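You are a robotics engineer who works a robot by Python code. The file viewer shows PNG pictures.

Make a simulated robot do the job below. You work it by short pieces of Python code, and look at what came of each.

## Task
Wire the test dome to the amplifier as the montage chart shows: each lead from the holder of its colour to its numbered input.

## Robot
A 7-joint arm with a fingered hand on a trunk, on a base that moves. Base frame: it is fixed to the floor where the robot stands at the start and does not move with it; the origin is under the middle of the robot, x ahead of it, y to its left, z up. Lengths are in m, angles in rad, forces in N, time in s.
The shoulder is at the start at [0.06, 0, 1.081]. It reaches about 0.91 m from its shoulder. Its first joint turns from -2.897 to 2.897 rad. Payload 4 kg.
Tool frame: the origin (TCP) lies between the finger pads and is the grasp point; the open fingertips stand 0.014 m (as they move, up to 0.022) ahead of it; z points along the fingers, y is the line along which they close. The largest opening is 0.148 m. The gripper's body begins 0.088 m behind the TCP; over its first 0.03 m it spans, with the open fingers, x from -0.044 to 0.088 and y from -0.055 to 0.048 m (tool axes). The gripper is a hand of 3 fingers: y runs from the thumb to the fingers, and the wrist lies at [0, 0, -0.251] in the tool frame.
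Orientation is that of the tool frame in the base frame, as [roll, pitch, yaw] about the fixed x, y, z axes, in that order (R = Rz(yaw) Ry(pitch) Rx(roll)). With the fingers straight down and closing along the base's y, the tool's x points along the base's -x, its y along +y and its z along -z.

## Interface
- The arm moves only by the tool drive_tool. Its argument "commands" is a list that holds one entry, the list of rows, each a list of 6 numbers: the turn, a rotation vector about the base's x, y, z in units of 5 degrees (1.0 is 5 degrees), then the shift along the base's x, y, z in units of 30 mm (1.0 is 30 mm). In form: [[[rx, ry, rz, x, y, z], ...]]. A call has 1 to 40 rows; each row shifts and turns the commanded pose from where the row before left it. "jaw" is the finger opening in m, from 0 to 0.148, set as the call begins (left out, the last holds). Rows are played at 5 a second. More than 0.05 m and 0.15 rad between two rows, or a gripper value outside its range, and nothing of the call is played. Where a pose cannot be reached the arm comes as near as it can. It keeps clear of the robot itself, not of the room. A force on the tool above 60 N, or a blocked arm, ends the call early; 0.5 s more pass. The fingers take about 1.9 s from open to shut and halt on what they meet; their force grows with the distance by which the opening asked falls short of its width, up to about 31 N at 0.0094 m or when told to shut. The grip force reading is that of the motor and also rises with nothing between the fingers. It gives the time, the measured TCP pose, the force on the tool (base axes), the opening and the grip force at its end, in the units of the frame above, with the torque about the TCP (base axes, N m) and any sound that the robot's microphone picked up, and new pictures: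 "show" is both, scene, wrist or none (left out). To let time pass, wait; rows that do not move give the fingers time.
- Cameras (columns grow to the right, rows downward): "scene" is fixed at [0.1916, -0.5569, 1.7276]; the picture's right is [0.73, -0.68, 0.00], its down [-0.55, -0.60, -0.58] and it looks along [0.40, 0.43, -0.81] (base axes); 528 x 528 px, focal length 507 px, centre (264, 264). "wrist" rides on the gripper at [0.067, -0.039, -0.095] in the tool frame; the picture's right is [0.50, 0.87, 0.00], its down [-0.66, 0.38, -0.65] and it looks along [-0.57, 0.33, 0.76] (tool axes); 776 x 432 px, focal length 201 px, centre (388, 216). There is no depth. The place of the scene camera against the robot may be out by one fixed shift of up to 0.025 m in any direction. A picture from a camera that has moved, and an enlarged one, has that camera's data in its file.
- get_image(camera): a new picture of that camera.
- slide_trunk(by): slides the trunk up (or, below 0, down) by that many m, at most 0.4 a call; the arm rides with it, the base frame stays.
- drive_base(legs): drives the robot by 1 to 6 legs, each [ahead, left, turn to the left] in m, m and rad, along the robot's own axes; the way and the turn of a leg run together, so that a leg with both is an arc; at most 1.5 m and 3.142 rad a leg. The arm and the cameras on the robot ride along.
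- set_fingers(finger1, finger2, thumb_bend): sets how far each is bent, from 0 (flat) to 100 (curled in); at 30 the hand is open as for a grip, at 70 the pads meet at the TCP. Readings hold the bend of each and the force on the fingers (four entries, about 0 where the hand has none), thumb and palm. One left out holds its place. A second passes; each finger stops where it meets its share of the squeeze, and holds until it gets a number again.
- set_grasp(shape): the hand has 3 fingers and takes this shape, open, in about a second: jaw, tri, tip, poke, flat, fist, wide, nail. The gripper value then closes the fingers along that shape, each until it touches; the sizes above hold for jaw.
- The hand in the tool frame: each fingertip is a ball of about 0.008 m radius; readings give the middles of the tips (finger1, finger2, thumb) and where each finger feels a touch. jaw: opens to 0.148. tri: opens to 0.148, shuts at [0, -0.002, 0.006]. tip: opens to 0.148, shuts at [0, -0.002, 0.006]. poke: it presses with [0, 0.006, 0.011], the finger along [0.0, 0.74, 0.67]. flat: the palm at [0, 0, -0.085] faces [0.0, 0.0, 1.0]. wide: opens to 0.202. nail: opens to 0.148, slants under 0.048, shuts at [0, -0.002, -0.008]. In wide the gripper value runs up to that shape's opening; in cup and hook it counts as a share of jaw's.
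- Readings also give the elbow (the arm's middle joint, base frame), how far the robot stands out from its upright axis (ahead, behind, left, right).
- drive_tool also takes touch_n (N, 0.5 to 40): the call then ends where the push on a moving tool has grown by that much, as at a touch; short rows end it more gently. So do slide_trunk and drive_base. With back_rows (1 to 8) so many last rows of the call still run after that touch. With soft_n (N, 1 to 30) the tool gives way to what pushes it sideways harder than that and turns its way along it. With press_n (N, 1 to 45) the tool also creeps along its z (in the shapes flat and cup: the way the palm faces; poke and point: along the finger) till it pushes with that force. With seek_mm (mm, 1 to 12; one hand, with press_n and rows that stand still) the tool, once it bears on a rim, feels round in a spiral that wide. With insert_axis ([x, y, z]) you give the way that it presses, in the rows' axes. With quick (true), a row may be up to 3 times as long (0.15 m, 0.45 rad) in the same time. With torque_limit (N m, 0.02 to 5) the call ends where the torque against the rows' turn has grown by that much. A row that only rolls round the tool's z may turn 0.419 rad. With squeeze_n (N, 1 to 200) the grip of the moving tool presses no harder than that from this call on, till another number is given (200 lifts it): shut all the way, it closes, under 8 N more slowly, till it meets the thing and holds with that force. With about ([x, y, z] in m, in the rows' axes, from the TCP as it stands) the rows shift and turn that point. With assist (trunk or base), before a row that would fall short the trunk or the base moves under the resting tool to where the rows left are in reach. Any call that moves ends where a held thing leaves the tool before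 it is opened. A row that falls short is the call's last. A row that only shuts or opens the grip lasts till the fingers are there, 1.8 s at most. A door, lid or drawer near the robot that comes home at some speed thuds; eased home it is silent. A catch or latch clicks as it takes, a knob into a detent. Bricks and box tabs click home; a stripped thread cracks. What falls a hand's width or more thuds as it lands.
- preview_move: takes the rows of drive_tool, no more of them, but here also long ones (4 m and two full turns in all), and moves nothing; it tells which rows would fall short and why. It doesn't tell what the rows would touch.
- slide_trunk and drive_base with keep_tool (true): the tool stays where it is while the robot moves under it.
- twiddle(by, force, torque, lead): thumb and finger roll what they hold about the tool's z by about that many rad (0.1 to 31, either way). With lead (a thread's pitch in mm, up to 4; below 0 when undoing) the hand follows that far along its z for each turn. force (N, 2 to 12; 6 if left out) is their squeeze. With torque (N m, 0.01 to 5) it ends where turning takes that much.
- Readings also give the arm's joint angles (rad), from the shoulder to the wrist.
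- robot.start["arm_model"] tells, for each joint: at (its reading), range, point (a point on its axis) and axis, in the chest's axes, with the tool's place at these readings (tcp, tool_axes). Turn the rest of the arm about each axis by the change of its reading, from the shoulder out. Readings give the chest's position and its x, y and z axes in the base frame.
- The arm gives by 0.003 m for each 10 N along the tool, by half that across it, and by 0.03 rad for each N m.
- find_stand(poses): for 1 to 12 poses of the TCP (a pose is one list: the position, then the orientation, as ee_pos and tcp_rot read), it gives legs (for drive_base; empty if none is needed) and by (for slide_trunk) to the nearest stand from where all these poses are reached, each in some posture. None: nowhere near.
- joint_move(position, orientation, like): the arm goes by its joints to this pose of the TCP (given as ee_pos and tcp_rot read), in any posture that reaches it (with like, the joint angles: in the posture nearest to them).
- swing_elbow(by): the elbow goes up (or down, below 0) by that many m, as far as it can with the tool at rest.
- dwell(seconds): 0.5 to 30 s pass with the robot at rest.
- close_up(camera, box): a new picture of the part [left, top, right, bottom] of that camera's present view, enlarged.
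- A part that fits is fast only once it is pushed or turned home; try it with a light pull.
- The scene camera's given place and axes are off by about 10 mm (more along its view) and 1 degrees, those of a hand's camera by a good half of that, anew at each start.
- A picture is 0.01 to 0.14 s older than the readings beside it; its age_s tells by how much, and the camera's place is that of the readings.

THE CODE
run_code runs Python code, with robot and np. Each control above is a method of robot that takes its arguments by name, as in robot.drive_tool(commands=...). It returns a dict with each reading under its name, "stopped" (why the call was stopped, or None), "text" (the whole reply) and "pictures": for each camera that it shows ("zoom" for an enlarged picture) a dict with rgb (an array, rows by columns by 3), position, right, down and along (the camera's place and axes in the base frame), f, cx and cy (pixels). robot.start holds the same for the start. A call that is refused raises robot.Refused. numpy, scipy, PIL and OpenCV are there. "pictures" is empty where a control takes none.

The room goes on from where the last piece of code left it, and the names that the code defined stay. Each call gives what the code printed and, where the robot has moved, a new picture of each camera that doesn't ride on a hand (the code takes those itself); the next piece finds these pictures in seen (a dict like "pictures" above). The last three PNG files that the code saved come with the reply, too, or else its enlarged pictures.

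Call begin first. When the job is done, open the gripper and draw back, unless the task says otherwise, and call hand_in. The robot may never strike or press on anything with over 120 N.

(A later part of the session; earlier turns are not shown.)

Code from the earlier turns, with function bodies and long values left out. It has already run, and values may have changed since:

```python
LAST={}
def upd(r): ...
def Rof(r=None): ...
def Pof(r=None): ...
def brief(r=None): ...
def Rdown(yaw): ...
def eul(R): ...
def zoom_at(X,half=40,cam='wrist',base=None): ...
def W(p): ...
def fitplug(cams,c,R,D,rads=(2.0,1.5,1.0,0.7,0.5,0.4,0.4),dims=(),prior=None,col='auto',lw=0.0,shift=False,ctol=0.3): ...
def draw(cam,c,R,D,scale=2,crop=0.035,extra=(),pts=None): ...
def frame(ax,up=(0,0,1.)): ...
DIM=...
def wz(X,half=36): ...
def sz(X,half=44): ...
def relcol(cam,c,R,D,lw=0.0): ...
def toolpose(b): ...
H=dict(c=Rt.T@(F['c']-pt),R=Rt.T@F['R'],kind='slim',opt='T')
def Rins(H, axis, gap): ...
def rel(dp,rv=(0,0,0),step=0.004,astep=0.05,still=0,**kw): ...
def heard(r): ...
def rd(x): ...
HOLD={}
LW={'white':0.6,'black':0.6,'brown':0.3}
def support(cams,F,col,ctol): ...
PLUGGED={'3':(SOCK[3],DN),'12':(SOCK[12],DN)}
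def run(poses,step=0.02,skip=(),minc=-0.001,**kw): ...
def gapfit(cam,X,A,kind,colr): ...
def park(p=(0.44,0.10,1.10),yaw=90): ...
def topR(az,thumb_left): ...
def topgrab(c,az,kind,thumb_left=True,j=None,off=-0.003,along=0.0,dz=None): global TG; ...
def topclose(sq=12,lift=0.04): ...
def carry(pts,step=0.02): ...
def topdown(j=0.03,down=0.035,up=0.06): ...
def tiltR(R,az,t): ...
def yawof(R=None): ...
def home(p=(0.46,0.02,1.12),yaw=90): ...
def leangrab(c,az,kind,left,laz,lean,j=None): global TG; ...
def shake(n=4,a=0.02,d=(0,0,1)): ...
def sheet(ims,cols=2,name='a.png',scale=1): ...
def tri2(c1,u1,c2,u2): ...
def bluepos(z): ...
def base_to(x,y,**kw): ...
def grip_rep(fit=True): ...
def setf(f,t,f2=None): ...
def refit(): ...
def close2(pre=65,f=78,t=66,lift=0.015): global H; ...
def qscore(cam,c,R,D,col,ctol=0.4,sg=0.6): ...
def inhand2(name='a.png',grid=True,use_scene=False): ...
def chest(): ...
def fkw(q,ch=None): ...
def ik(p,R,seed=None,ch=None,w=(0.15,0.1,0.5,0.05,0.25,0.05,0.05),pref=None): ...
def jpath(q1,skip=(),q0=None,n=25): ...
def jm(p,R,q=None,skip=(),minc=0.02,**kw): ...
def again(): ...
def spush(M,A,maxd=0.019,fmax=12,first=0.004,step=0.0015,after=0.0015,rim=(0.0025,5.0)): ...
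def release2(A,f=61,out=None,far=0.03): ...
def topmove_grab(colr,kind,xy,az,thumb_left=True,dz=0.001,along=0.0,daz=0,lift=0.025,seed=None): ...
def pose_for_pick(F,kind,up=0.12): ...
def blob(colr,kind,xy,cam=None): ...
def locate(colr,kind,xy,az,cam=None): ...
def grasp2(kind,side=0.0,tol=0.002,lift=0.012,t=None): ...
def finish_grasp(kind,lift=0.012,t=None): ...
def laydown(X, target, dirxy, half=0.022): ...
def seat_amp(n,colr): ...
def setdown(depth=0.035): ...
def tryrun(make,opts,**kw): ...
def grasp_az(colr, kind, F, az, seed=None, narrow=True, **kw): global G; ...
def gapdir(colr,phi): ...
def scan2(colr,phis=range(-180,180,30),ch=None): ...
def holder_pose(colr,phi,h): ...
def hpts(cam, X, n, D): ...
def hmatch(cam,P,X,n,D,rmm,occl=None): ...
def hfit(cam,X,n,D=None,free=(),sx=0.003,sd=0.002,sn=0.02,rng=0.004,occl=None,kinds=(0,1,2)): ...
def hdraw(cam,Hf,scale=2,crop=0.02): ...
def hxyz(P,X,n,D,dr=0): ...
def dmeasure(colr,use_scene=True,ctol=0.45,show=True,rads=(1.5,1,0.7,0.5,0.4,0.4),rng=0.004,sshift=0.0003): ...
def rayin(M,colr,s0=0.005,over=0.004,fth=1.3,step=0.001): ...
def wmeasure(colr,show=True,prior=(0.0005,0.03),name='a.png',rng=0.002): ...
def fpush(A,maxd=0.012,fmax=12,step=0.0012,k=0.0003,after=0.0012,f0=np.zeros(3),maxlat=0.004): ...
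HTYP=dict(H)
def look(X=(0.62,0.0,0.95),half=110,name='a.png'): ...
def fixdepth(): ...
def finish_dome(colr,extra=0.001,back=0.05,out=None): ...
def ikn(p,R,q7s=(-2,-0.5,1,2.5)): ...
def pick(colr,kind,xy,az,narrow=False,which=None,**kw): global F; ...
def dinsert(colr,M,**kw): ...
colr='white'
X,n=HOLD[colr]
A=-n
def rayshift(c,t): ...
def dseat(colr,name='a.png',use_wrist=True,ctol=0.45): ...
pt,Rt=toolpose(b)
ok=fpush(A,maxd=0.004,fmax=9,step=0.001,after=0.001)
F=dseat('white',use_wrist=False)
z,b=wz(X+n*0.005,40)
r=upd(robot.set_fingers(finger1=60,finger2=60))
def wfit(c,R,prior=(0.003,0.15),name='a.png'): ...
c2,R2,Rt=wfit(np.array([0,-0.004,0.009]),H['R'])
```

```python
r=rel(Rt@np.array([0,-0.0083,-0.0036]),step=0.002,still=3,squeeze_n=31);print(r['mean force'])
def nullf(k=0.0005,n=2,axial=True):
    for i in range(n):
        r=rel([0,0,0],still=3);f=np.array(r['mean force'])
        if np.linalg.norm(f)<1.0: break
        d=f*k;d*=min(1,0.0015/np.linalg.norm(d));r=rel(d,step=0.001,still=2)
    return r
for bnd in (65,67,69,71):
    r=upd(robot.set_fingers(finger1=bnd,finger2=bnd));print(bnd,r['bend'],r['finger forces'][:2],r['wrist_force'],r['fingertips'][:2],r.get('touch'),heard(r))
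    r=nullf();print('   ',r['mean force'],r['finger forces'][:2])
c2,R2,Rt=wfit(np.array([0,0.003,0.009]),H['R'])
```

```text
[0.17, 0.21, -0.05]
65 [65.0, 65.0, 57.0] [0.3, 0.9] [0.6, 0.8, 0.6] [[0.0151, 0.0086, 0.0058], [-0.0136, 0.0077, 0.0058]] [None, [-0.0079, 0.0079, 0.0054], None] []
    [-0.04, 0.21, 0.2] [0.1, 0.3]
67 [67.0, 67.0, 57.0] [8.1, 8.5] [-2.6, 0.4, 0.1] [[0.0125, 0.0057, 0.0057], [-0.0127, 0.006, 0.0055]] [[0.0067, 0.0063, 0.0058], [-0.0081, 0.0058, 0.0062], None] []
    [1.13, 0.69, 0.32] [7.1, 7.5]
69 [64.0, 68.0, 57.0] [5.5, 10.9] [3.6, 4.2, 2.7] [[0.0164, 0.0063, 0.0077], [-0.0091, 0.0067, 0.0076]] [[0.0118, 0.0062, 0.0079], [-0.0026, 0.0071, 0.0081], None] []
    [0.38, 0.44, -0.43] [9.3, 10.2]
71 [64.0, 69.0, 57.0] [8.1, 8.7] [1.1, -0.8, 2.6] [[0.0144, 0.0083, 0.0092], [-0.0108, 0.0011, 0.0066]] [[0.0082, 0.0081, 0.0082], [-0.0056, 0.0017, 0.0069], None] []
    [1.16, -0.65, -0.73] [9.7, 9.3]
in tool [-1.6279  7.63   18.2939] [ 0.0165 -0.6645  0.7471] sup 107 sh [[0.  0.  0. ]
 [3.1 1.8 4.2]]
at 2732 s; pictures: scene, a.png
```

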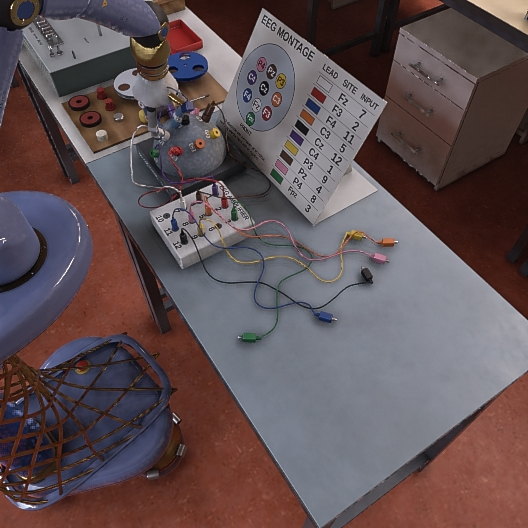

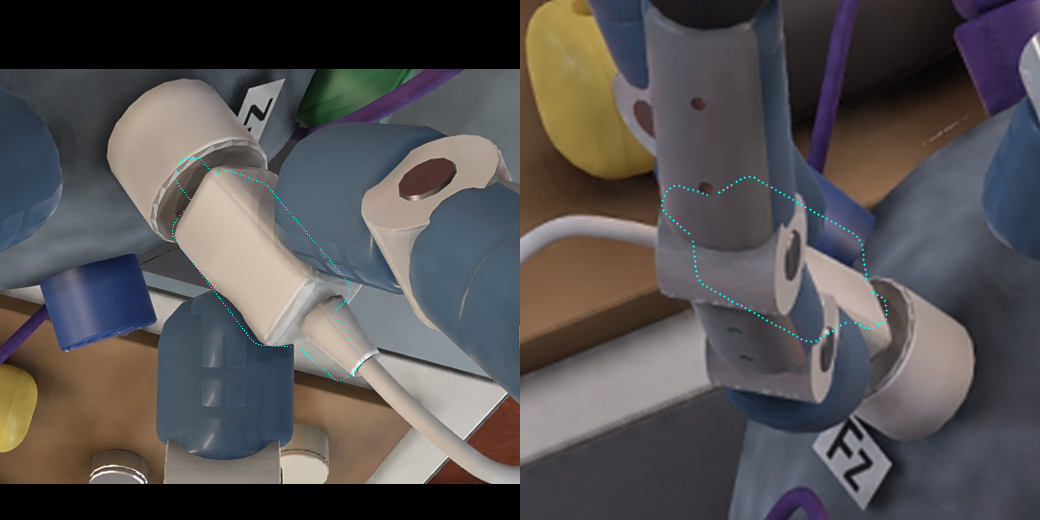

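```python
ok=fpush(A,maxd=0.009,fmax=10.5,step=0.001,after=0.001);print(ok,LAST['touch'],LAST['bend'])
z,b=wz(X+n*0.005,40);sheet([z,sz(X+n*0.005,22)],2,'b.png')
```

```text
d 0.6 fa 2.1 fl [ 0.7 -1.4  0.7] [10.4, 9.3, 0.0] [] 
d 1.2 fa 3.6 fl [ 0.8 -0.7  0.6] [10.1, 10.4, 0.0] [] 
d 1.6 fa 5.0 fl [ 1.8 -1.6  1.5] [10.7, 10.3, 0.0] [] 
d 1.0 fa 5.6 fl [ 1.6 -0.3  1.2] [10.0, 11.1, 0.0] [] 
d 2.6 fa 6.6 fl [1.3 0.1 0.9] [10.1, 11.3, 0.0] [] 
d 2.8 fa 8.1 fl [ 1.8 -0.6  1.3] [10.6, 11.8, 0.0] [] 
d 3.8 fa 8.9 fl [ 1.9 -0.1  1.4] [10.7, 11.8, 0.1] [] 
d 4.3 fa 10.6 fl [2.3 0.1 1.6] [10.3, 12.3, 0.1] [] 
False [[0.0107, 0.0102, 0.0097], [-0.004, 0.0096, 0.008], None] [62.0, 66.0, 57.0]
at 2742 s; pictures: scene, b.png
```

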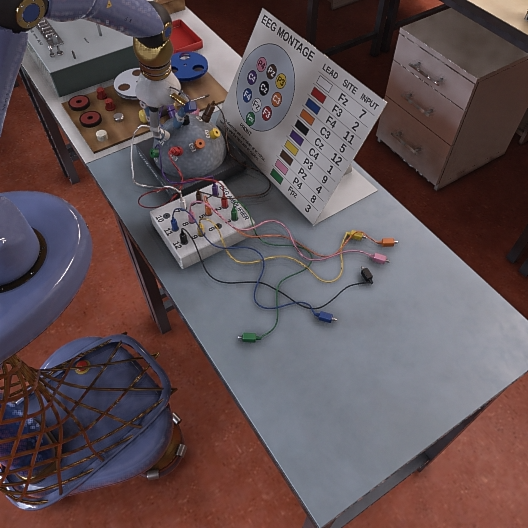

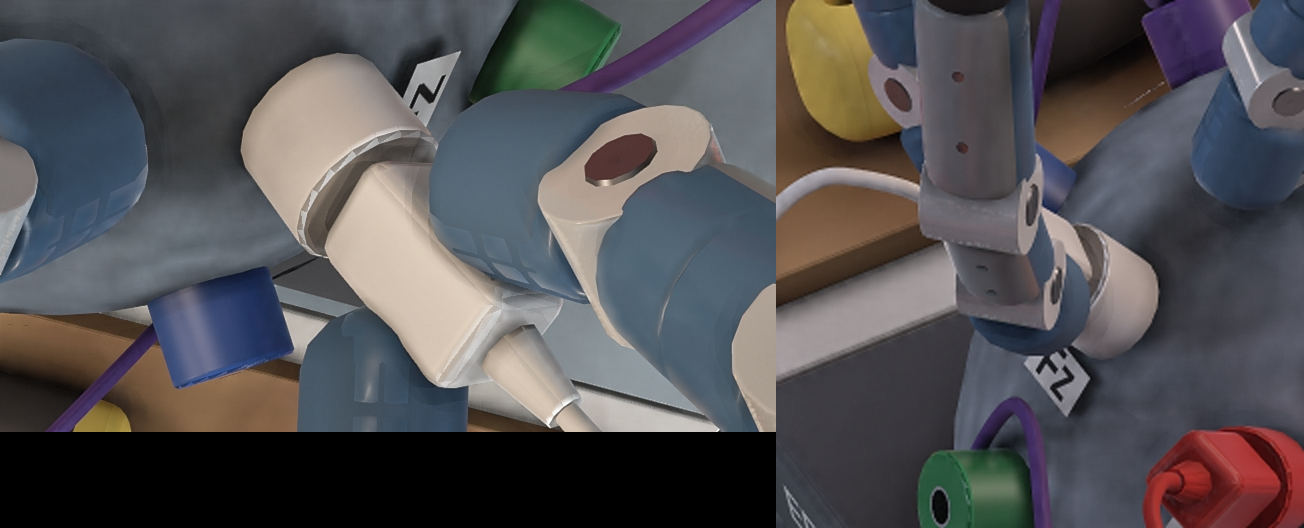

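```python
r=nullf(k=0.0004,n=5);print(r['mean force'],r['finger forces'][:2],r['bend'])
z0,b=wz(X+n*0.005,40);p0=Pof()
for i in range(5):
    r=rel(-A*0.001,step=0.001,still=3);f=np.array(r['mean force']);print('d %.1f pull %.1f'%((Pof()-p0)@n*1e3,f@A),np.round(f-A*(f@A),1),r['finger forces'][:2],heard(r))
    if f@A>2.5 or heard(r):break
z,b=wz(X+n*0.005,40);sheet([z0,z],2,'b.png')
```

```text
[-0.18, -0.37, -0.63] [9.3, 9.0] [62.0, 66.0, 57.0]
d 0.0 pull -0.1 [ 0.1 -0.1  0.1] [9.2, 9.0] []
d 0.9 pull 2.2 [-0.2 -1.  -0. ] [9.4, 8.6] []
d 1.5 pull 3.8 [-1.2 -0.7 -0.8] [9.3, 7.8] []
at 2753 s; pictures: scene, b.png
```

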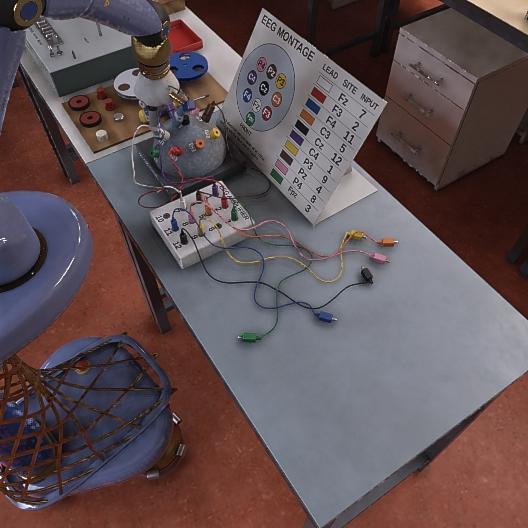

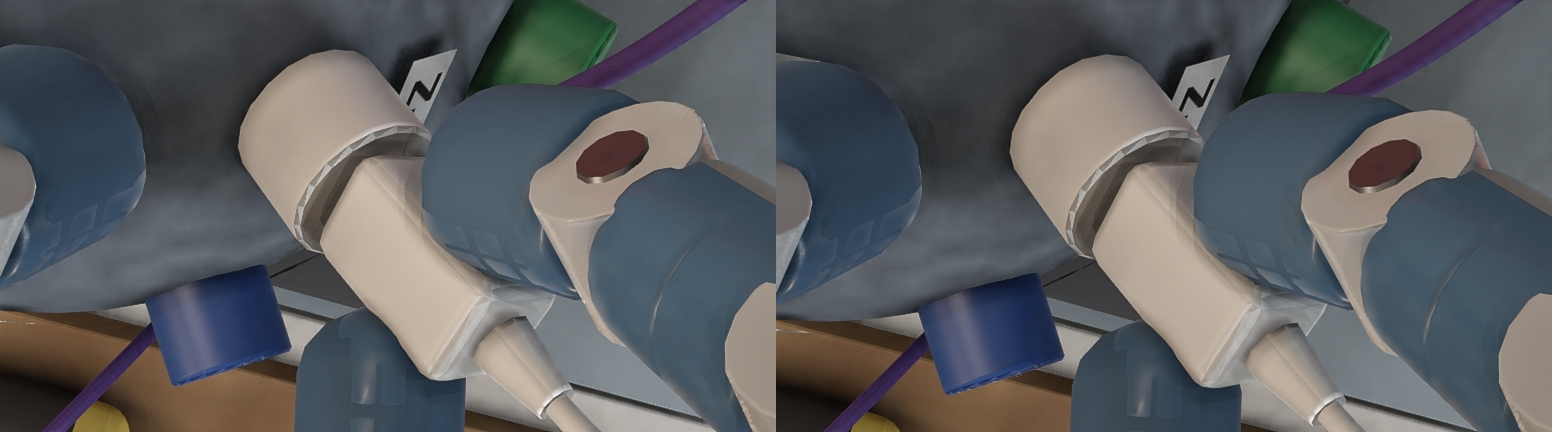

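```python
for i in range(7):
    r=rel(A*0.0012,step=0.001,still=3);f=np.array(r['mean force']);print('push %.1f'%-(f@A),np.round(f-A*(f@A),1),heard(r))
    if -(f@A)>7.5:break
r=nullf(k=0.0004,n=5);print(r['mean force'])
r=upd(robot.set_fingers(finger1=58,finger2=58));print(r['bend'],r['finger forces'],r['wrist_force'],heard(r))
r=rel(-Rof()[:,2]*0.02,step=0.003,touch_n=4,squeeze_n=20);print(r['stopped'])
r=rel(-Rof()[:,2]*0.05,step=0.008,touch_n=4);print(r['stopped'])
F=dseat('white')
```

```text
push -2.7 [-0.4  0.2 -0.3] []
push 0.8 [-0.2  0.6 -0.2] []
push 3.6 [1.  0.2 0.7] []
push 3.9 [0.5 0.7 0.3] []
push 8.0 [ 1.4 -0.3  1. ] []
[0.94, 0.86, 0.63]
[57.0, 57.0, 57.0] [0.1, 0.0, 0.0, 0.0, 0.0, 0.0] [0.6, -0.6, 0.4] []
None
None
holder shift [1.1445 1.2329 0.6175] sup 19
white front gap 2.4 lat [ 0.3 -1.9  0.4] tilt 3.3 support 253 rms 0.11
at 2772 s; pictures: scene, a.png
```

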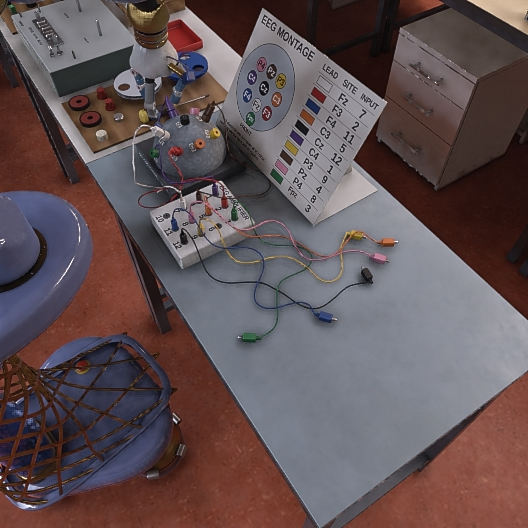

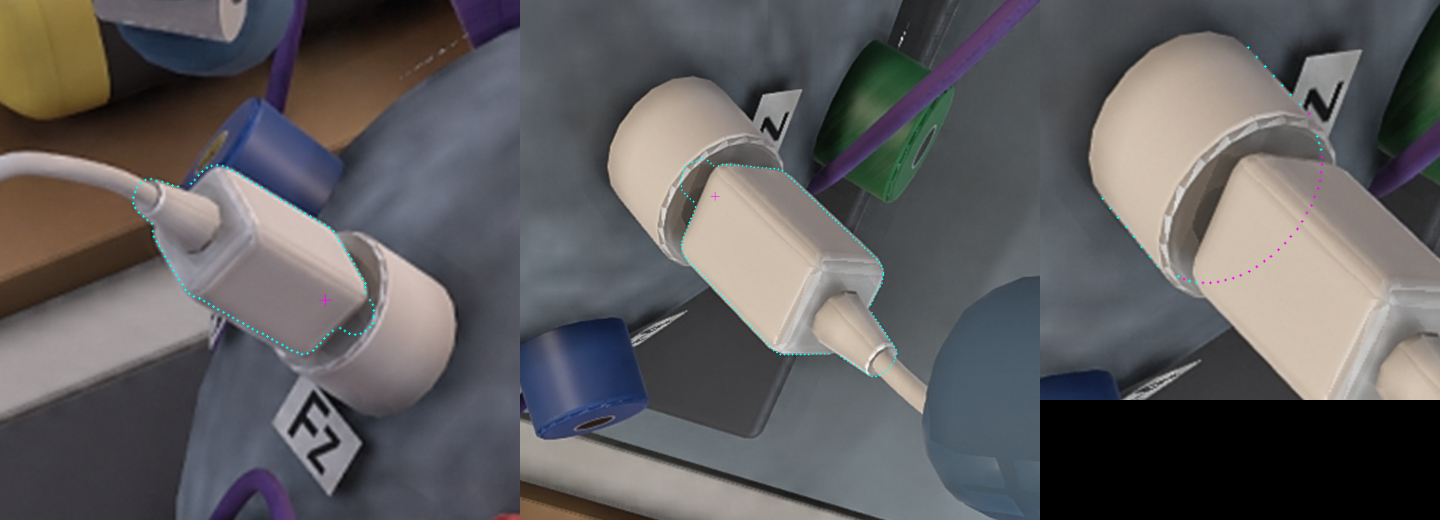

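```python
def campose(C,R): return np.array(C)-R@np.array([0.067,-0.039,-0.095])
d=np.array([0.42,-0.80,0.40]);d-=n*(d@n);d/=np.linalg.norm(d)
Rv=Rdown(-115);pv=campose(X+d*0.32,Rv);print(pv)
run([(Pof()+[0,0,0.04],Rof()),((pv[0],pv[1],1.10),Rv),(pv,Rv)],step=0.02);brief()
z,b=wz(X+n*0.005,30);sheet([z,b],2,'a.png')
```

```text
[0.7603 0.0749 0.9994]
every row is in reach
path [('p_white', 52, 0), ('chart', 75, 2), ('h_black', 80, 0), ('h_white', 80, 0)]
t=2777 pos [0.761, 0.0732, 0.9968] rot [-3.141, -0.002, -2.004] F [-0.2, 0.3, 0.4] M [-0.01, -0.02, 0.0] q [0.539, 0.812, 0.581, 1.283, -0.449, 1.175, -2.625] stopped: None
at 2777 s; pictures: scene, a.png
```

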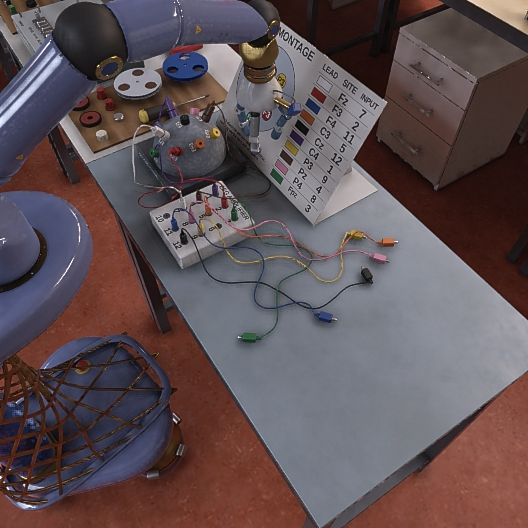

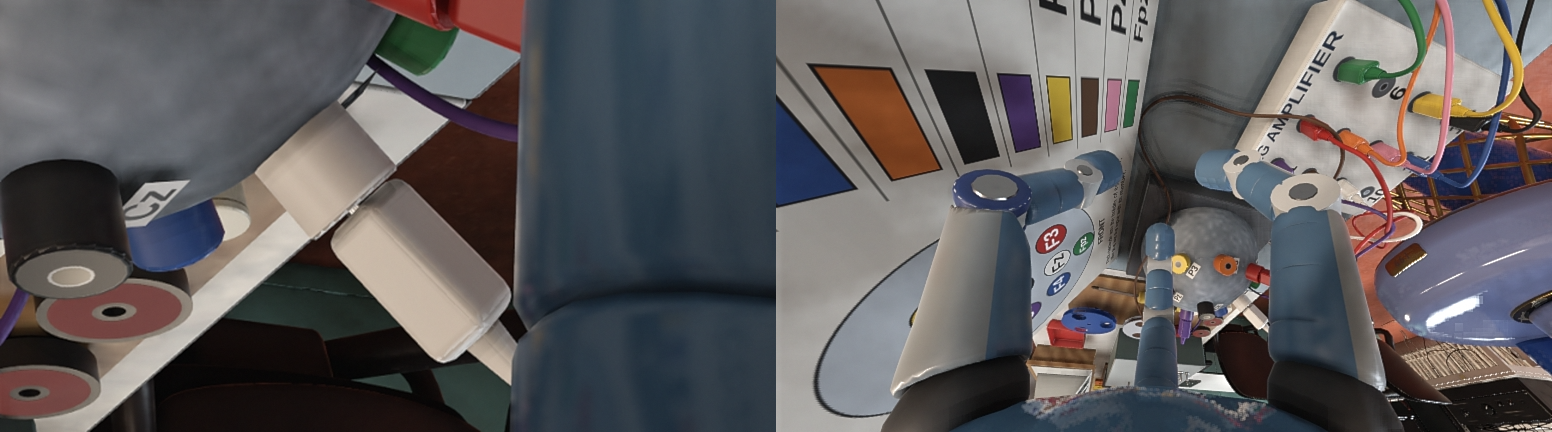

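```python
zw,b=wz(X+n*0.001,14)
Xb,nb=HOLD['brown'];d=np.array([-0.60,-0.72,0.33]);d-=nb*(d@nb);d/=np.linalg.norm(d)
Rv=Rdown(-150);pv=campose(Xb+d*0.39,Rv);print(pv)
run([(Pof()+[-0.02,0,0.09],Rof()),((pv[0],pv[1],1.09),Rv),(pv,Rv)],step=0.02);brief()
z,b=wz(Xb+nb*0.001,14);sheet([zw,z,b],2,'a.png')
```

```text
[0.5474 0.0222 0.9996]
every row is in reach
path [('p_9', 47, 2), ('p_12', 50, 2), ('p_8', 50, 2), ('p_5', 56, 2)]
t=2783 pos [0.5466, 0.0215, 1.0003] rot [3.141, 0.005, -2.62] F [-0.4, 0.7, -0.8] M [0.01, -0.03, -0.02] q [0.89, 0.267, 0.492, 2.107, -0.171, 0.803, -2.372] stopped: None
at 2783 s; pictures: scene, a.png
```

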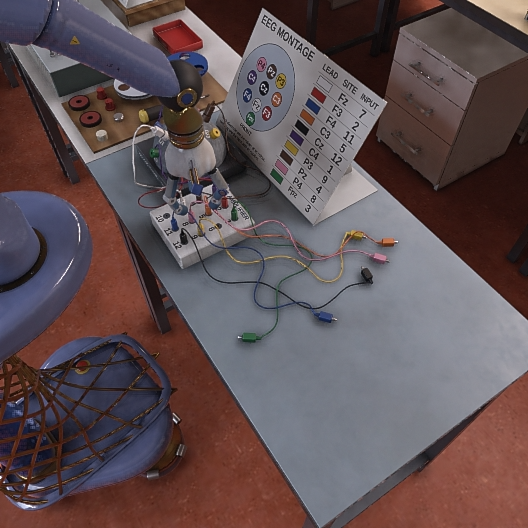

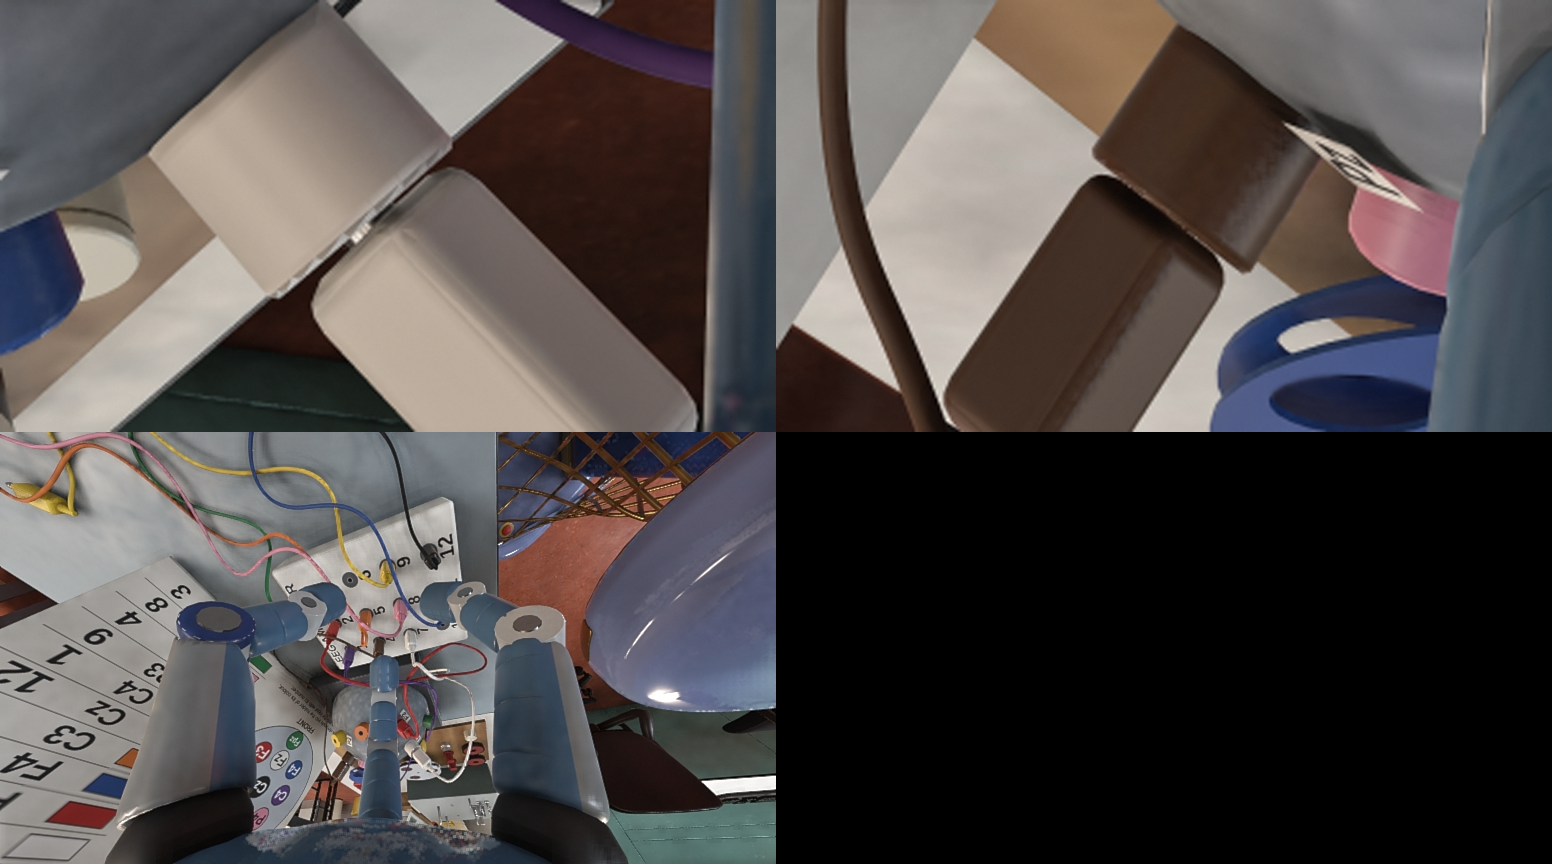

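```python
X,n=HOLD['white'];A=-n;colr='white'
g0=gapdir('white',-15);faces=[F['R'][:,1],-F['R'][:,1],F['R'][:,2],-F['R'][:,2]];g=max(faces,key=lambda v:v@g0);print('roll off %.1f'%np.degrees(np.arccos(g@g0)),g,g0)
Hs=dict(HTYP);Hs['c']=np.array([0,0.0058,0.0102]);a=np.array([0,-0.61,0.792]);Hs['R']=frame(a,up=(1,0,0))
Ri=Rins(Hs,A,g);cw=X+n*(0.01275+0.001);pg=cw-Ri@Hs['c'];print(pg,eul(Ri))
run([(Pof()+[0,0,0.09],Rof()),((0.60,0.2,1.10),Ri),(pg-Ri[:,2]*0.06,Ri),(pg-Ri[:,2]*0.022,Ri)],step=0.02,skip=('white',));brief();print(LAST['bend'])
Rt=Rof();c2,R2,Rt=wfit(Rt.T@(cw-Pof()),Rt.T@F['R'])
```

```text
roll off 8.2 [-0.7537  0.2522 -0.6069] [-0.7288  0.3865 -0.5652]
[0.6285 0.2559 0.9869] [3.1067944423197322, 0.07164038299770037, -1.8389320627195649]
every row is in reach
path [('dome', 39, 3), ('p_red', 40, 3), ('h_black', 42, 3), ('h_red', 48, 3)]
t=2789 pos [0.6289, 0.2538, 1.0089] rot [3.109, 0.072, -1.84] F [0.1, -0.5, -0.4] M [-0.01, 0.01, -0.03] q [0.48, 0.45, 0.731, 1.895, -0.272, 0.913, -2.492] stopped: None
[57.0, 57.0, 57.0]
in tool [-0.1521  6.9708 29.4461] [-0.0457 -0.6341  0.7719] sup 215 sh [[ 0.   0.   0. ]
 [-0.9 -1.3 -1.7]]
at 2789 s; pictures: scene, a.png
```

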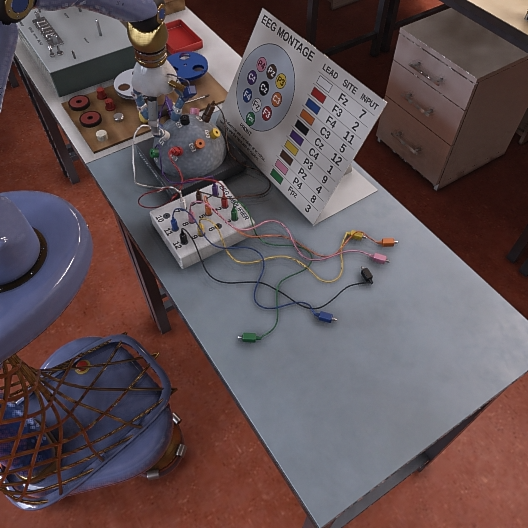

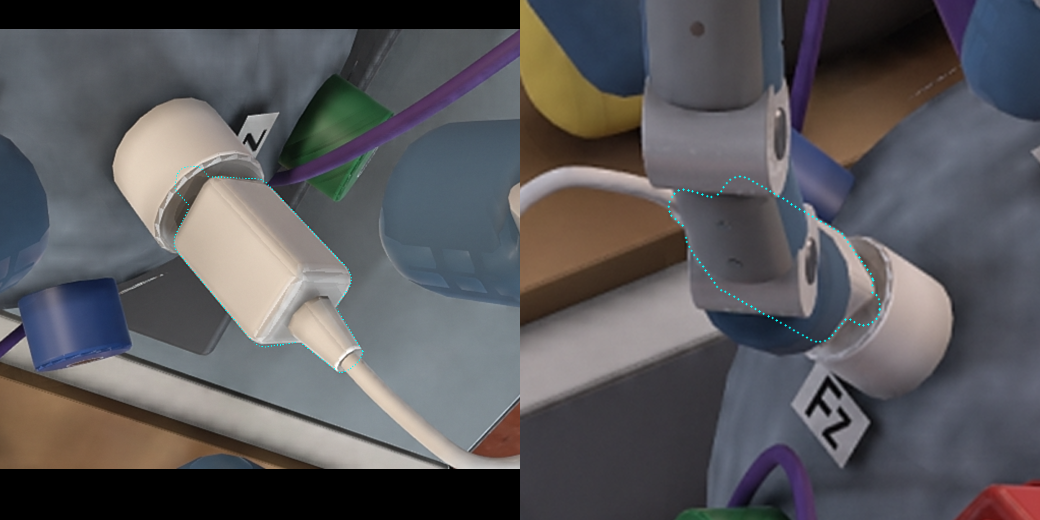

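```python
r=rel(Rt@np.array([-0.0005,0.0013,0.0202]),step=0.002,touch_n=3);print(r['stopped']);rel([0,0,0],still=2,squeeze_n=31)
for bnd in (65,67):
    r=upd(robot.set_fingers(finger1=bnd,finger2=bnd));print(bnd,r['bend'],r['finger forces'][:2],r['wrist_force'],r['fingertips'][:2],r.get('touch'),heard(r))
    r=nullf();print('   ',r['mean force'],r['finger forces'][:2])
c2,R2,Rt=wfit(np.array([0,0.005,0.009]),R2)
```

```text
None
65 [65.0, 65.0, 57.0] [0.2, 0.0] [0.9, -1.2, -0.2] [[0.0148, 0.0091, 0.0054], [-0.015, 0.0085, 0.0063]] [[0.0082, 0.0096, 0.0059], None, None] []
    [-0.56, -0.5, -0.02] [0.4, 0.1]
67 [67.0, 67.0, 57.0] [7.9, 7.9] [-1.8, 0.1, 0.4] [[0.0135, 0.0056, 0.006], [-0.0138, 0.006, 0.0066]] [[0.0079, 0.0056, 0.0066], [-0.007, 0.0056, 0.0054], None] []
    [-0.11, 0.46, -0.07] [7.4, 7.4]
in tool [-1.2333  5.0591 13.0514] [ 0.0723 -0.6679  0.7408] sup 170 sh [[ 0.   0.   0. ]
 [-0.1 -1.5 -1.1]]
at 2799 s; pictures: scene, a.png
```

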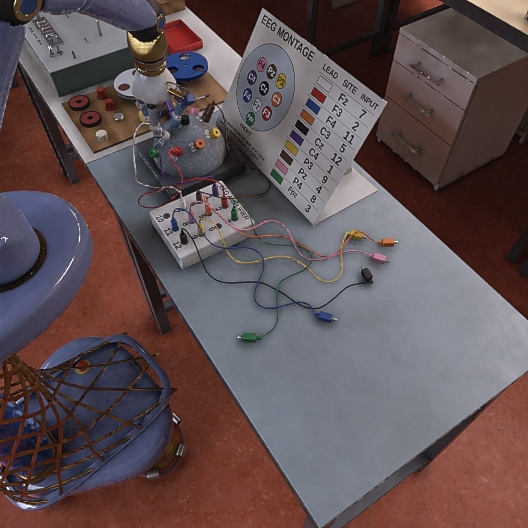

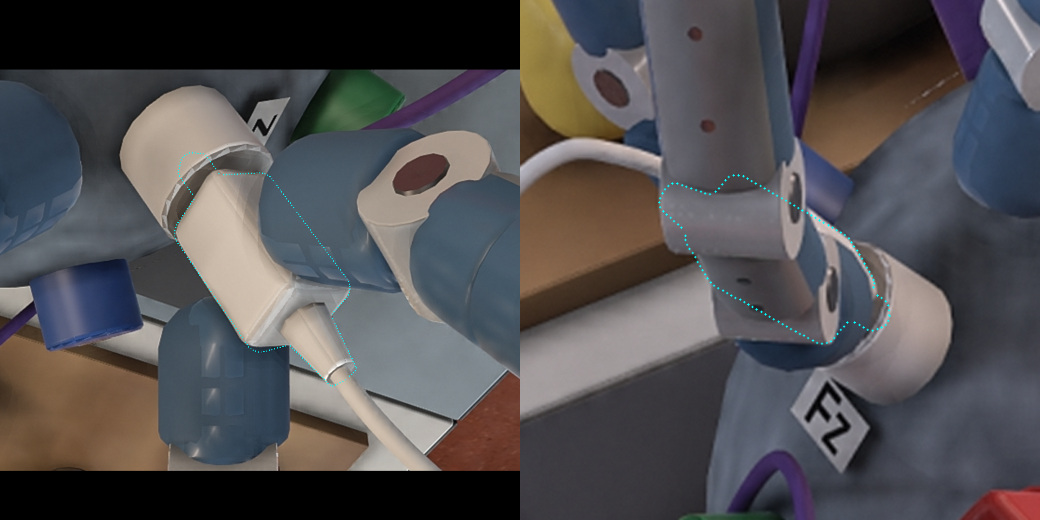

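```python
def fservo(ft,n=8,k=0.00045,mx=0.0013,tol=0.7,A=None):
    r=rel([0,0,0],still=3)
    for i in range(n):
        f=np.array(r['mean force']);e=f-ft
        if np.linalg.norm(e)<tol: break
        d=e*k;d*=min(1,mx/np.linalg.norm(d));r=rel(d,step=0.001,still=3);f=np.array(r['mean force'])
        print('  fa %.1f'%-(f@A),'fl',np.round(f-A*(f@A),1),'pos %.1f'%((Pof()-p0)@A*1e3),r['finger forces'][:2],heard(r))
    return r
dh=gapdir('white',0);p0=Pof()
fservo(n*3+dh*1.2,n=4,A=A);print('-')
fservo(n*8.5+dh*1.0,n=7,A=A);print('-')
z1,b=wz(X+n*0.005,40)
fservo(n*1.5+dh*0.3,n=6,A=A)
z2,b=wz(X+n*0.005,40);sheet([z1,z2],2,'b.png')
```

```text
fa 1.3 fl [-1.9  0.1 -1.3] pos 0.6 [7.9, 7.5] []
  fa 2.2 fl [-0.2  0.2 -0.2] pos 0.8 [7.8, 8.2] []
  fa 1.7 fl [-1.   0.9 -0.9] pos 0.8 [7.7, 8.1] []
  fa 3.9 fl [-0.4  0.2 -0.3] pos 0.0 [8.4, 8.3] []
-
  fa 3.5 fl [ 0.7 -0.2  0.6] pos 3.7 [5.0, 4.8] []
  fa 3.0 fl [-0.8 -0.7 -0.5] pos 3.9 [5.5, 4.2] []
  fa 3.0 fl [ 0.5 -0.5  0.5] pos 5.8 [5.3, 5.8] []
  fa 1.9 fl [-1.9 -0.7 -1.3] pos 6.6 [3.1, 2.5] []
  fa 2.2 fl [-1.3  0.1 -1. ] pos 9.4 [5.3, 5.2] []
  fa 2.8 fl [0.3 1.1 0.1] pos 10.4 [5.1, 6.3] []
  fa 3.8 fl [-0.6  0.4 -0.5] pos 11.5 [5.3, 5.6] []
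-
  fa 1.4 fl [-0.2 -0.3 -0.1] pos 9.7 [3.1, 3.3] []
at 2815 s; pictures: scene, b.png
```

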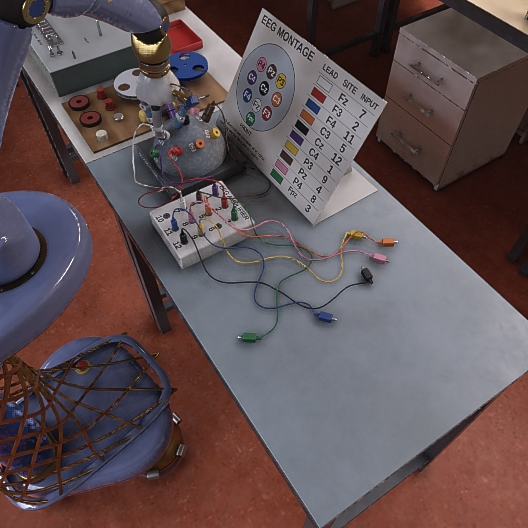

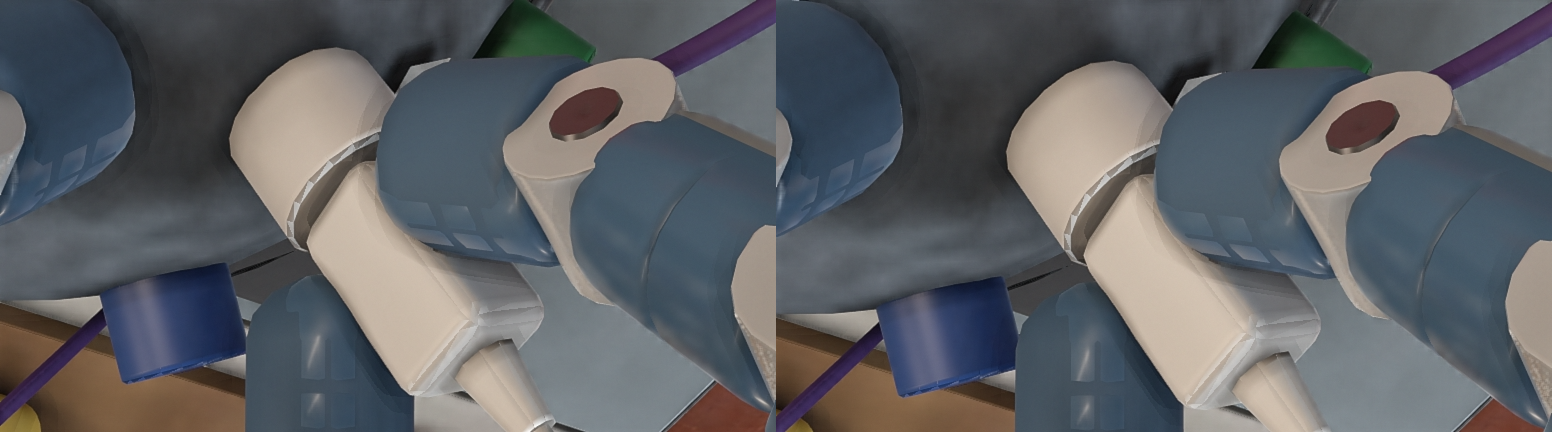

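```python
r=upd(robot.set_fingers(finger1=58,finger2=58));print(r['bend'],r['finger forces'],r['wrist_force'],heard(r))
r=rel(-Rof()[:,2]*0.025,step=0.003,touch_n=4,squeeze_n=20);print(r['stopped'])
r=rel(-Rof()[:,2]*0.06,step=0.008,touch_n=4);print(r['stopped'])
def edgeview(colr,d,dist,yaw,zsafe=1.10):
    X,n=HOLD[colr];d=np.array(d,float);d-=n*(d@n);d/=np.linalg.norm(d);Rv=Rdown(yaw);pv=campose(X+d*dist,Rv);P=Pof()
    run([((P[0],P[1],max(P[2],zsafe)),Rof()),((pv[0],pv[1],max(zsafe,pv[2])),Rv),(pv,Rv)],step=0.025,minc=0.02)
    return wz(X+n*0.001,14)[0]
z=edgeview('white',(0.42,-0.80,0.40),0.32,-115);sheet([zw,z],2,'a.png')
```

```text
[57.0, 57.0, 56.0] [0.1, 0.1, 0.1, 0.0, 0.6, 0.0] [-0.5, 0.1, -0.3] []
None
None
every row is in reach
path [('p_white', 60, 0), ('chart', 75, 2), ('h_black', 83, 0), ('h_yellow', 83, 2)]
at 2826 s; pictures: scene, a.png
```

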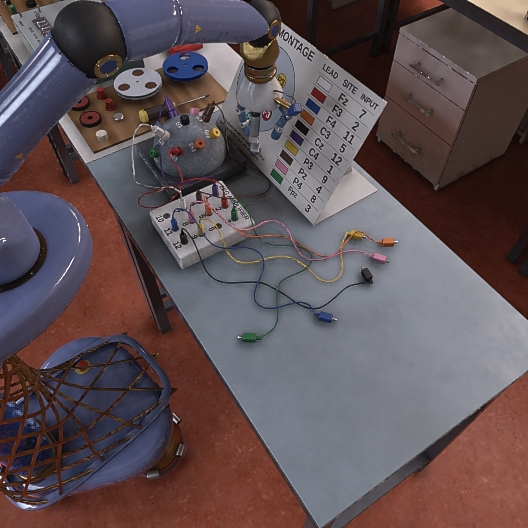

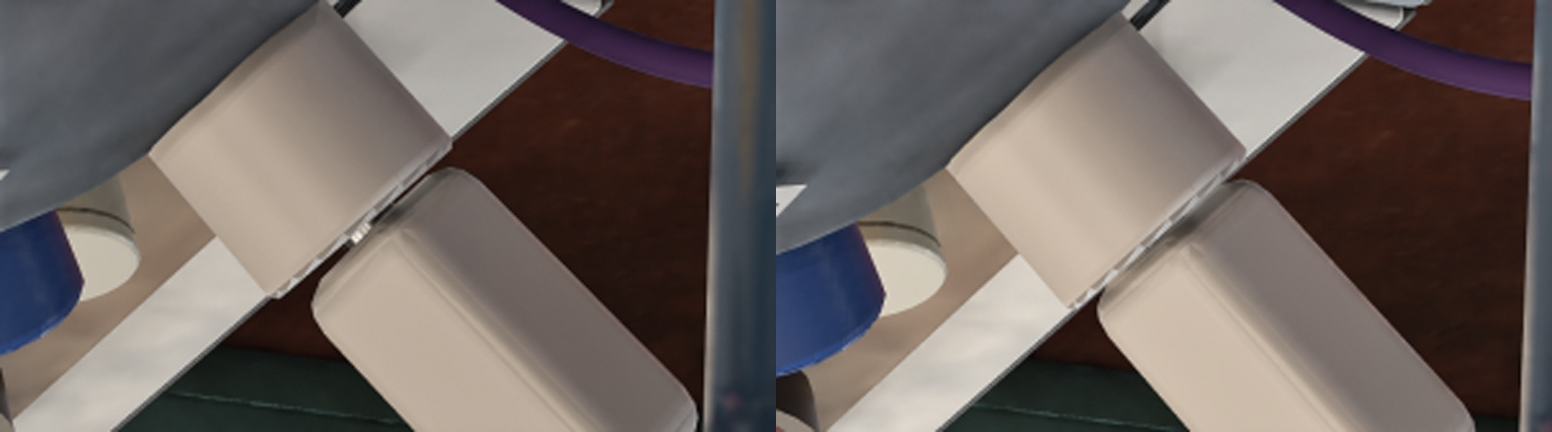

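```python
def release3(A,f=60,far=0.03,out=None):
    r=rel([0,0,0],still=3);fa=-(np.array(r['mean force'])@A)
    if fa>2.5: r=rel(-A*min(0.004,(fa-2)*0.00035),step=0.001,still=3)
    print('unloaded %.1f ->'%fa,r.get('mean force'),heard(r))
    r=upd(robot.set_fingers(finger1=f,finger2=f,thumb_bend=60));print(r['bend'],r['finger forces'],r['wrist_force'],heard(r),r['fingertips'][2])
    d=-Rof()[:,2] if out is None else np.array(out)
    r=rel(d*0.012,step=0.003,touch_n=4);print(r['wrist_force'],r['stopped'],heard(r))
    if r['stopped']: raise Exception('caught')
    r=rel(d*(far-0.012)-A*0.005,step=0.005,touch_n=4);print(r['wrist_force'],r['stopped'],heard(r))
    if r['stopped']: raise Exception('caught')
def finish_dome(colr,extra=0.001,back=0.05,out=None):
    X,n=HOLD[colr];A=-n
    if extra: r=rel(A*extra,step=0.001,still=3);print('press %.1f'%-(np.array(r['mean force'])@A),heard(r))
    release3(A,out=out);PLUGGED[colr]=(X,A)
    run([(Pof()-Rof()[:,2]*back,Rof())],step=0.008,skip=(colr,),touch_n=4)
    s=sz(X+n*0.012,30);z,b=wz(X+n*0.01,40)
    sheet([gapfit(s,X,A,'thick',colr),gapfit(z,X,A,'thick',colr),sz(np.array([0.66,0.23,0.96]),60)],3,'a.png')
H=dict(HTYP);scan2('pink',range(-60,61,15))
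run([((0.72,0.03,1.10),Rof()),((0.70,-0.10,1.12),Rdown(-150))],step=0.03)
pick('pink','thick',(0.787,-0.263),-68,narrow=True)
```

```text
-60 gap az -33 tilt 38 wrist [0.76 0.45 1.17] yaw 74 [('p_purple', 3), ('dome', 22), ('h_purple', 26)]
-45 gap az -20 tilt 30 wrist [0.76 0.42 1.19] yaw 89 [('p_purple', 14), ('dome', 22), ('p_brown', 25)]
-30 gap az -5 tilt 22 wrist [0.76 0.39 1.21] yaw 102 [('dome', 22), ('p_purple', 25), ('p_brown', 27)]
-15 gap az 14 tilt 14 wrist [0.78 0.35 1.22] yaw 114 [('dome', 22), ('p_brown', 31), ('p_purple', 35)]
0 gap az 35 tilt 10 wrist [0.79 0.32 1.22] yaw 125 [('dome', 22), ('p_purple', 33), ('p_brown', 33)]
15 gap az 55 tilt 14 wrist [0.82 0.29 1.22] yaw 135 [('dome', 22), ('p_brown', 24), ('p_purple', 29)]
30 gap az 74 tilt 22 wrist [0.85 0.27 1.21] yaw 147 [('p_brown', 14), ('dome', 22), ('p_purple', 27)]
45 gap az 89 tilt 30 wrist [0.88 0.25 1.19] yaw 160 [('p_brown', 2), ('dome', 22), ('h_brown', 25)]
60 gap az 102 tilt 38 wrist [0.91 0.24 1.17] yaw 175 [('p_brown', 1), ('dome', 22), ('h_brown', 25)]
every row is in reach
path [('chart', 81, 0), ('h_yellow', 92, 0), ('h_orange', 105, 0), ('dome', 109, 0)]
located pink [ 0.7915 -0.26    0.8595] az -66.2 214 0.11
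[[ 0.24  0.93 -0.25  1.36 -1.26  0.65 -0.04]
 [ 0.15  0.96 -0.41  1.36 -1.11  0.57 -0.09]
 [-0.13  1.16 -0.95  1.36 -0.2   0.36 -0.67]]
q [ 0.24  0.93 -0.25  1.36 -1.26  0.65 -0.04]
jpath [('chart', 64), ('table', 120), ('p_3', 166), ('p_2', 177)] z 0.99..1.12 mid [ 0.72 -0.21  1.03] lowest elbow/wrist 1.13
t=2833 pos [0.7805, -0.2332, 0.9921] rot [-2.175, 0.002, -2.724] F [0.7, 0.2, 1.0] M [0.03, 0.01, -0.01] q [-0.194, 1.204, -1.127, 1.484, -2.173, -0.232, 0.188] stopped: None
every row is in reach
t=2835 pos [0.7797, -0.2334, 0.893] rot [-2.188, 0.003, -2.726] F [-0.1, 0.0, 0.4] M [-0.03, -0.02, -0.02] q [-0.134, 1.354, -0.998, 1.435, -2.079, -0.101, 0.188] stopped: None
wrist [ 0.7945 -0.261   0.8597] az -66.4 142 0.10 diff [ 2.9546 -1.0341  0.1937] cam-ee [ 1.7728 -1.0691 -0.4806]
touch dz 2.6 xy [-1.4603 -0.0288] [0.0, 0.1, 0.1, 0.0, 0.0, 0.0] [0.3, -0.8, 0.9] None
Traceback (most recent call last):
  File "code282", line 20, in <module>
    pick('pink','thick',(0.787,-0.263),-68,narrow=True)
    ~~~~^^^^^^^^^^^^^^^^^^^^^^^^^^^^^^^^^^^^^^^^^^^^^^^
  File "code252", line 17, in pick
    grasp2(kind,**kw);brief()
    ~~~~~~^^^^^^^^^^^
  File "code174", line 16, in grasp2
    descend(side,tol)
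    ~~~~~~~^^^^^^^^^^
  File "code67", line 9, in descend
    z,b=wz(F['c'],60);sheet([z,sz(F['c'])],2,'a.png');raise Exception('high touch')
                                                      ^^^^^^^^^^^^^^^^^^^^^^^^^^^^^
Exception: high touch
at 2840 s; pictures: scene, a.png
```

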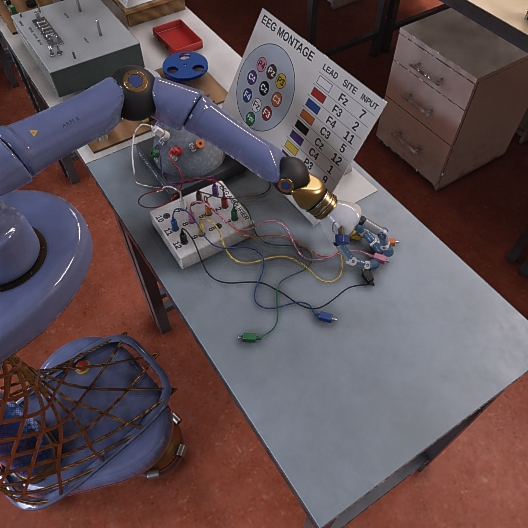

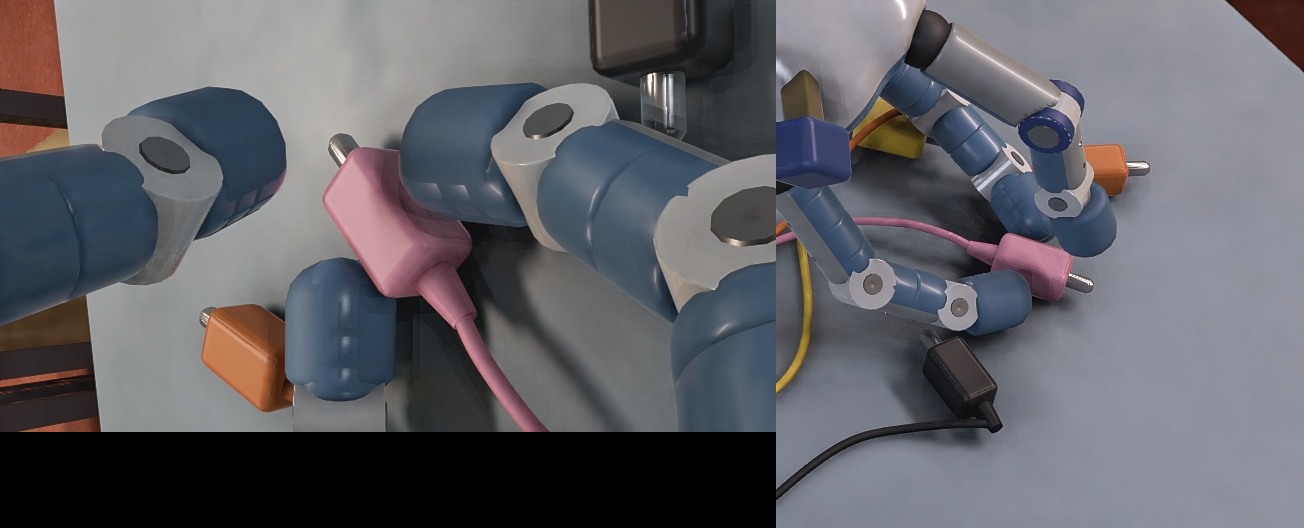

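```python
print(LAST['text'])
p,R,ps=fkw(np.array(LAST['joint angles']));print(np.round(ps,3))
```

```text
time_s: 2839.7
ee_pos: [0.7919, -0.2585, 0.8747]
tcp_rot: [-2.179, -0.001, -2.725]
wrist_force: [0.3, -0.8, 0.9]
moment: [0.05, -0.02, -0.01]
grip_width: 0.022
grasp_force: 0.0
shape: jaw
bend: [64.0, 64.0, 64.0]
finger forces: [0.0, 0.1, 0.1, 0.0, 0.0, 0.0]
fingertips: [[0.0167, 0.0096, 0.0064], [-0.0171, 0.0096, 0.0065], [-0.0002, -0.0193, 0.0064]]
joint angles: [-0.079, 1.461, -1.052, 1.302, -2.058, -0.152, 0.239]
elbow: [0.5475, 0.1805, 1.1544]
joints allow a turn about the tool's z of: [2.967, -3.84]
trunk travel left (down, up): [-0.569, 0.021]
robot x, y, heading: [0.1482, 0.1741, 0.012]
stands out: [0.673, 0.345, 0.318, 0.474]
chest position: [0.1497, 0.179, 1.1333]
chest axes: [[0.9999, 0.0148, -0.0001], [-0.0148, 0.9999, 0.0], [0.0001, 0.0, 1.0]]
stopped in row 6: the force on the tool changed by as much as was asked; the commanded pose now lies on the row's line, as far along as the tool got
[[ 0.21   0.18   0.972]
 [ 0.21   0.18   1.133]
 [ 0.31   0.189  1.145]
 [ 0.548  0.18   1.152]
 [ 0.622  0.108  1.115]
 [ 0.709 -0.069  1.017]
 [ 0.732 -0.121  0.976]]
at 2840 s; pictures: none, as the robot has not moved
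```

```python
r=rel([0,0,-0.008],step=0.001,touch_n=3.0);print('dz %.1f'%((Pof()-G['pg'])[2]*1e3),(Pof()-G['pg'])[:2]*1e3,r['finger forces'],r['wrist_force'],r.get('touch'),bool(r['stopped']))
z,b=wz(G['F']['c'],60);sheet([z,sz(G['F']['c'])],2,'a.png')
```

```text
dz -1.6 [-1.7603  2.4712] [0.1, 0.7, 0.1, 0.1, 0.1, 0.0] [0.0, -0.6, 1.4] [None, [-0.0416, 0.0332, -0.0358], None] True
at 2842 s; pictures: scene, a.png
```

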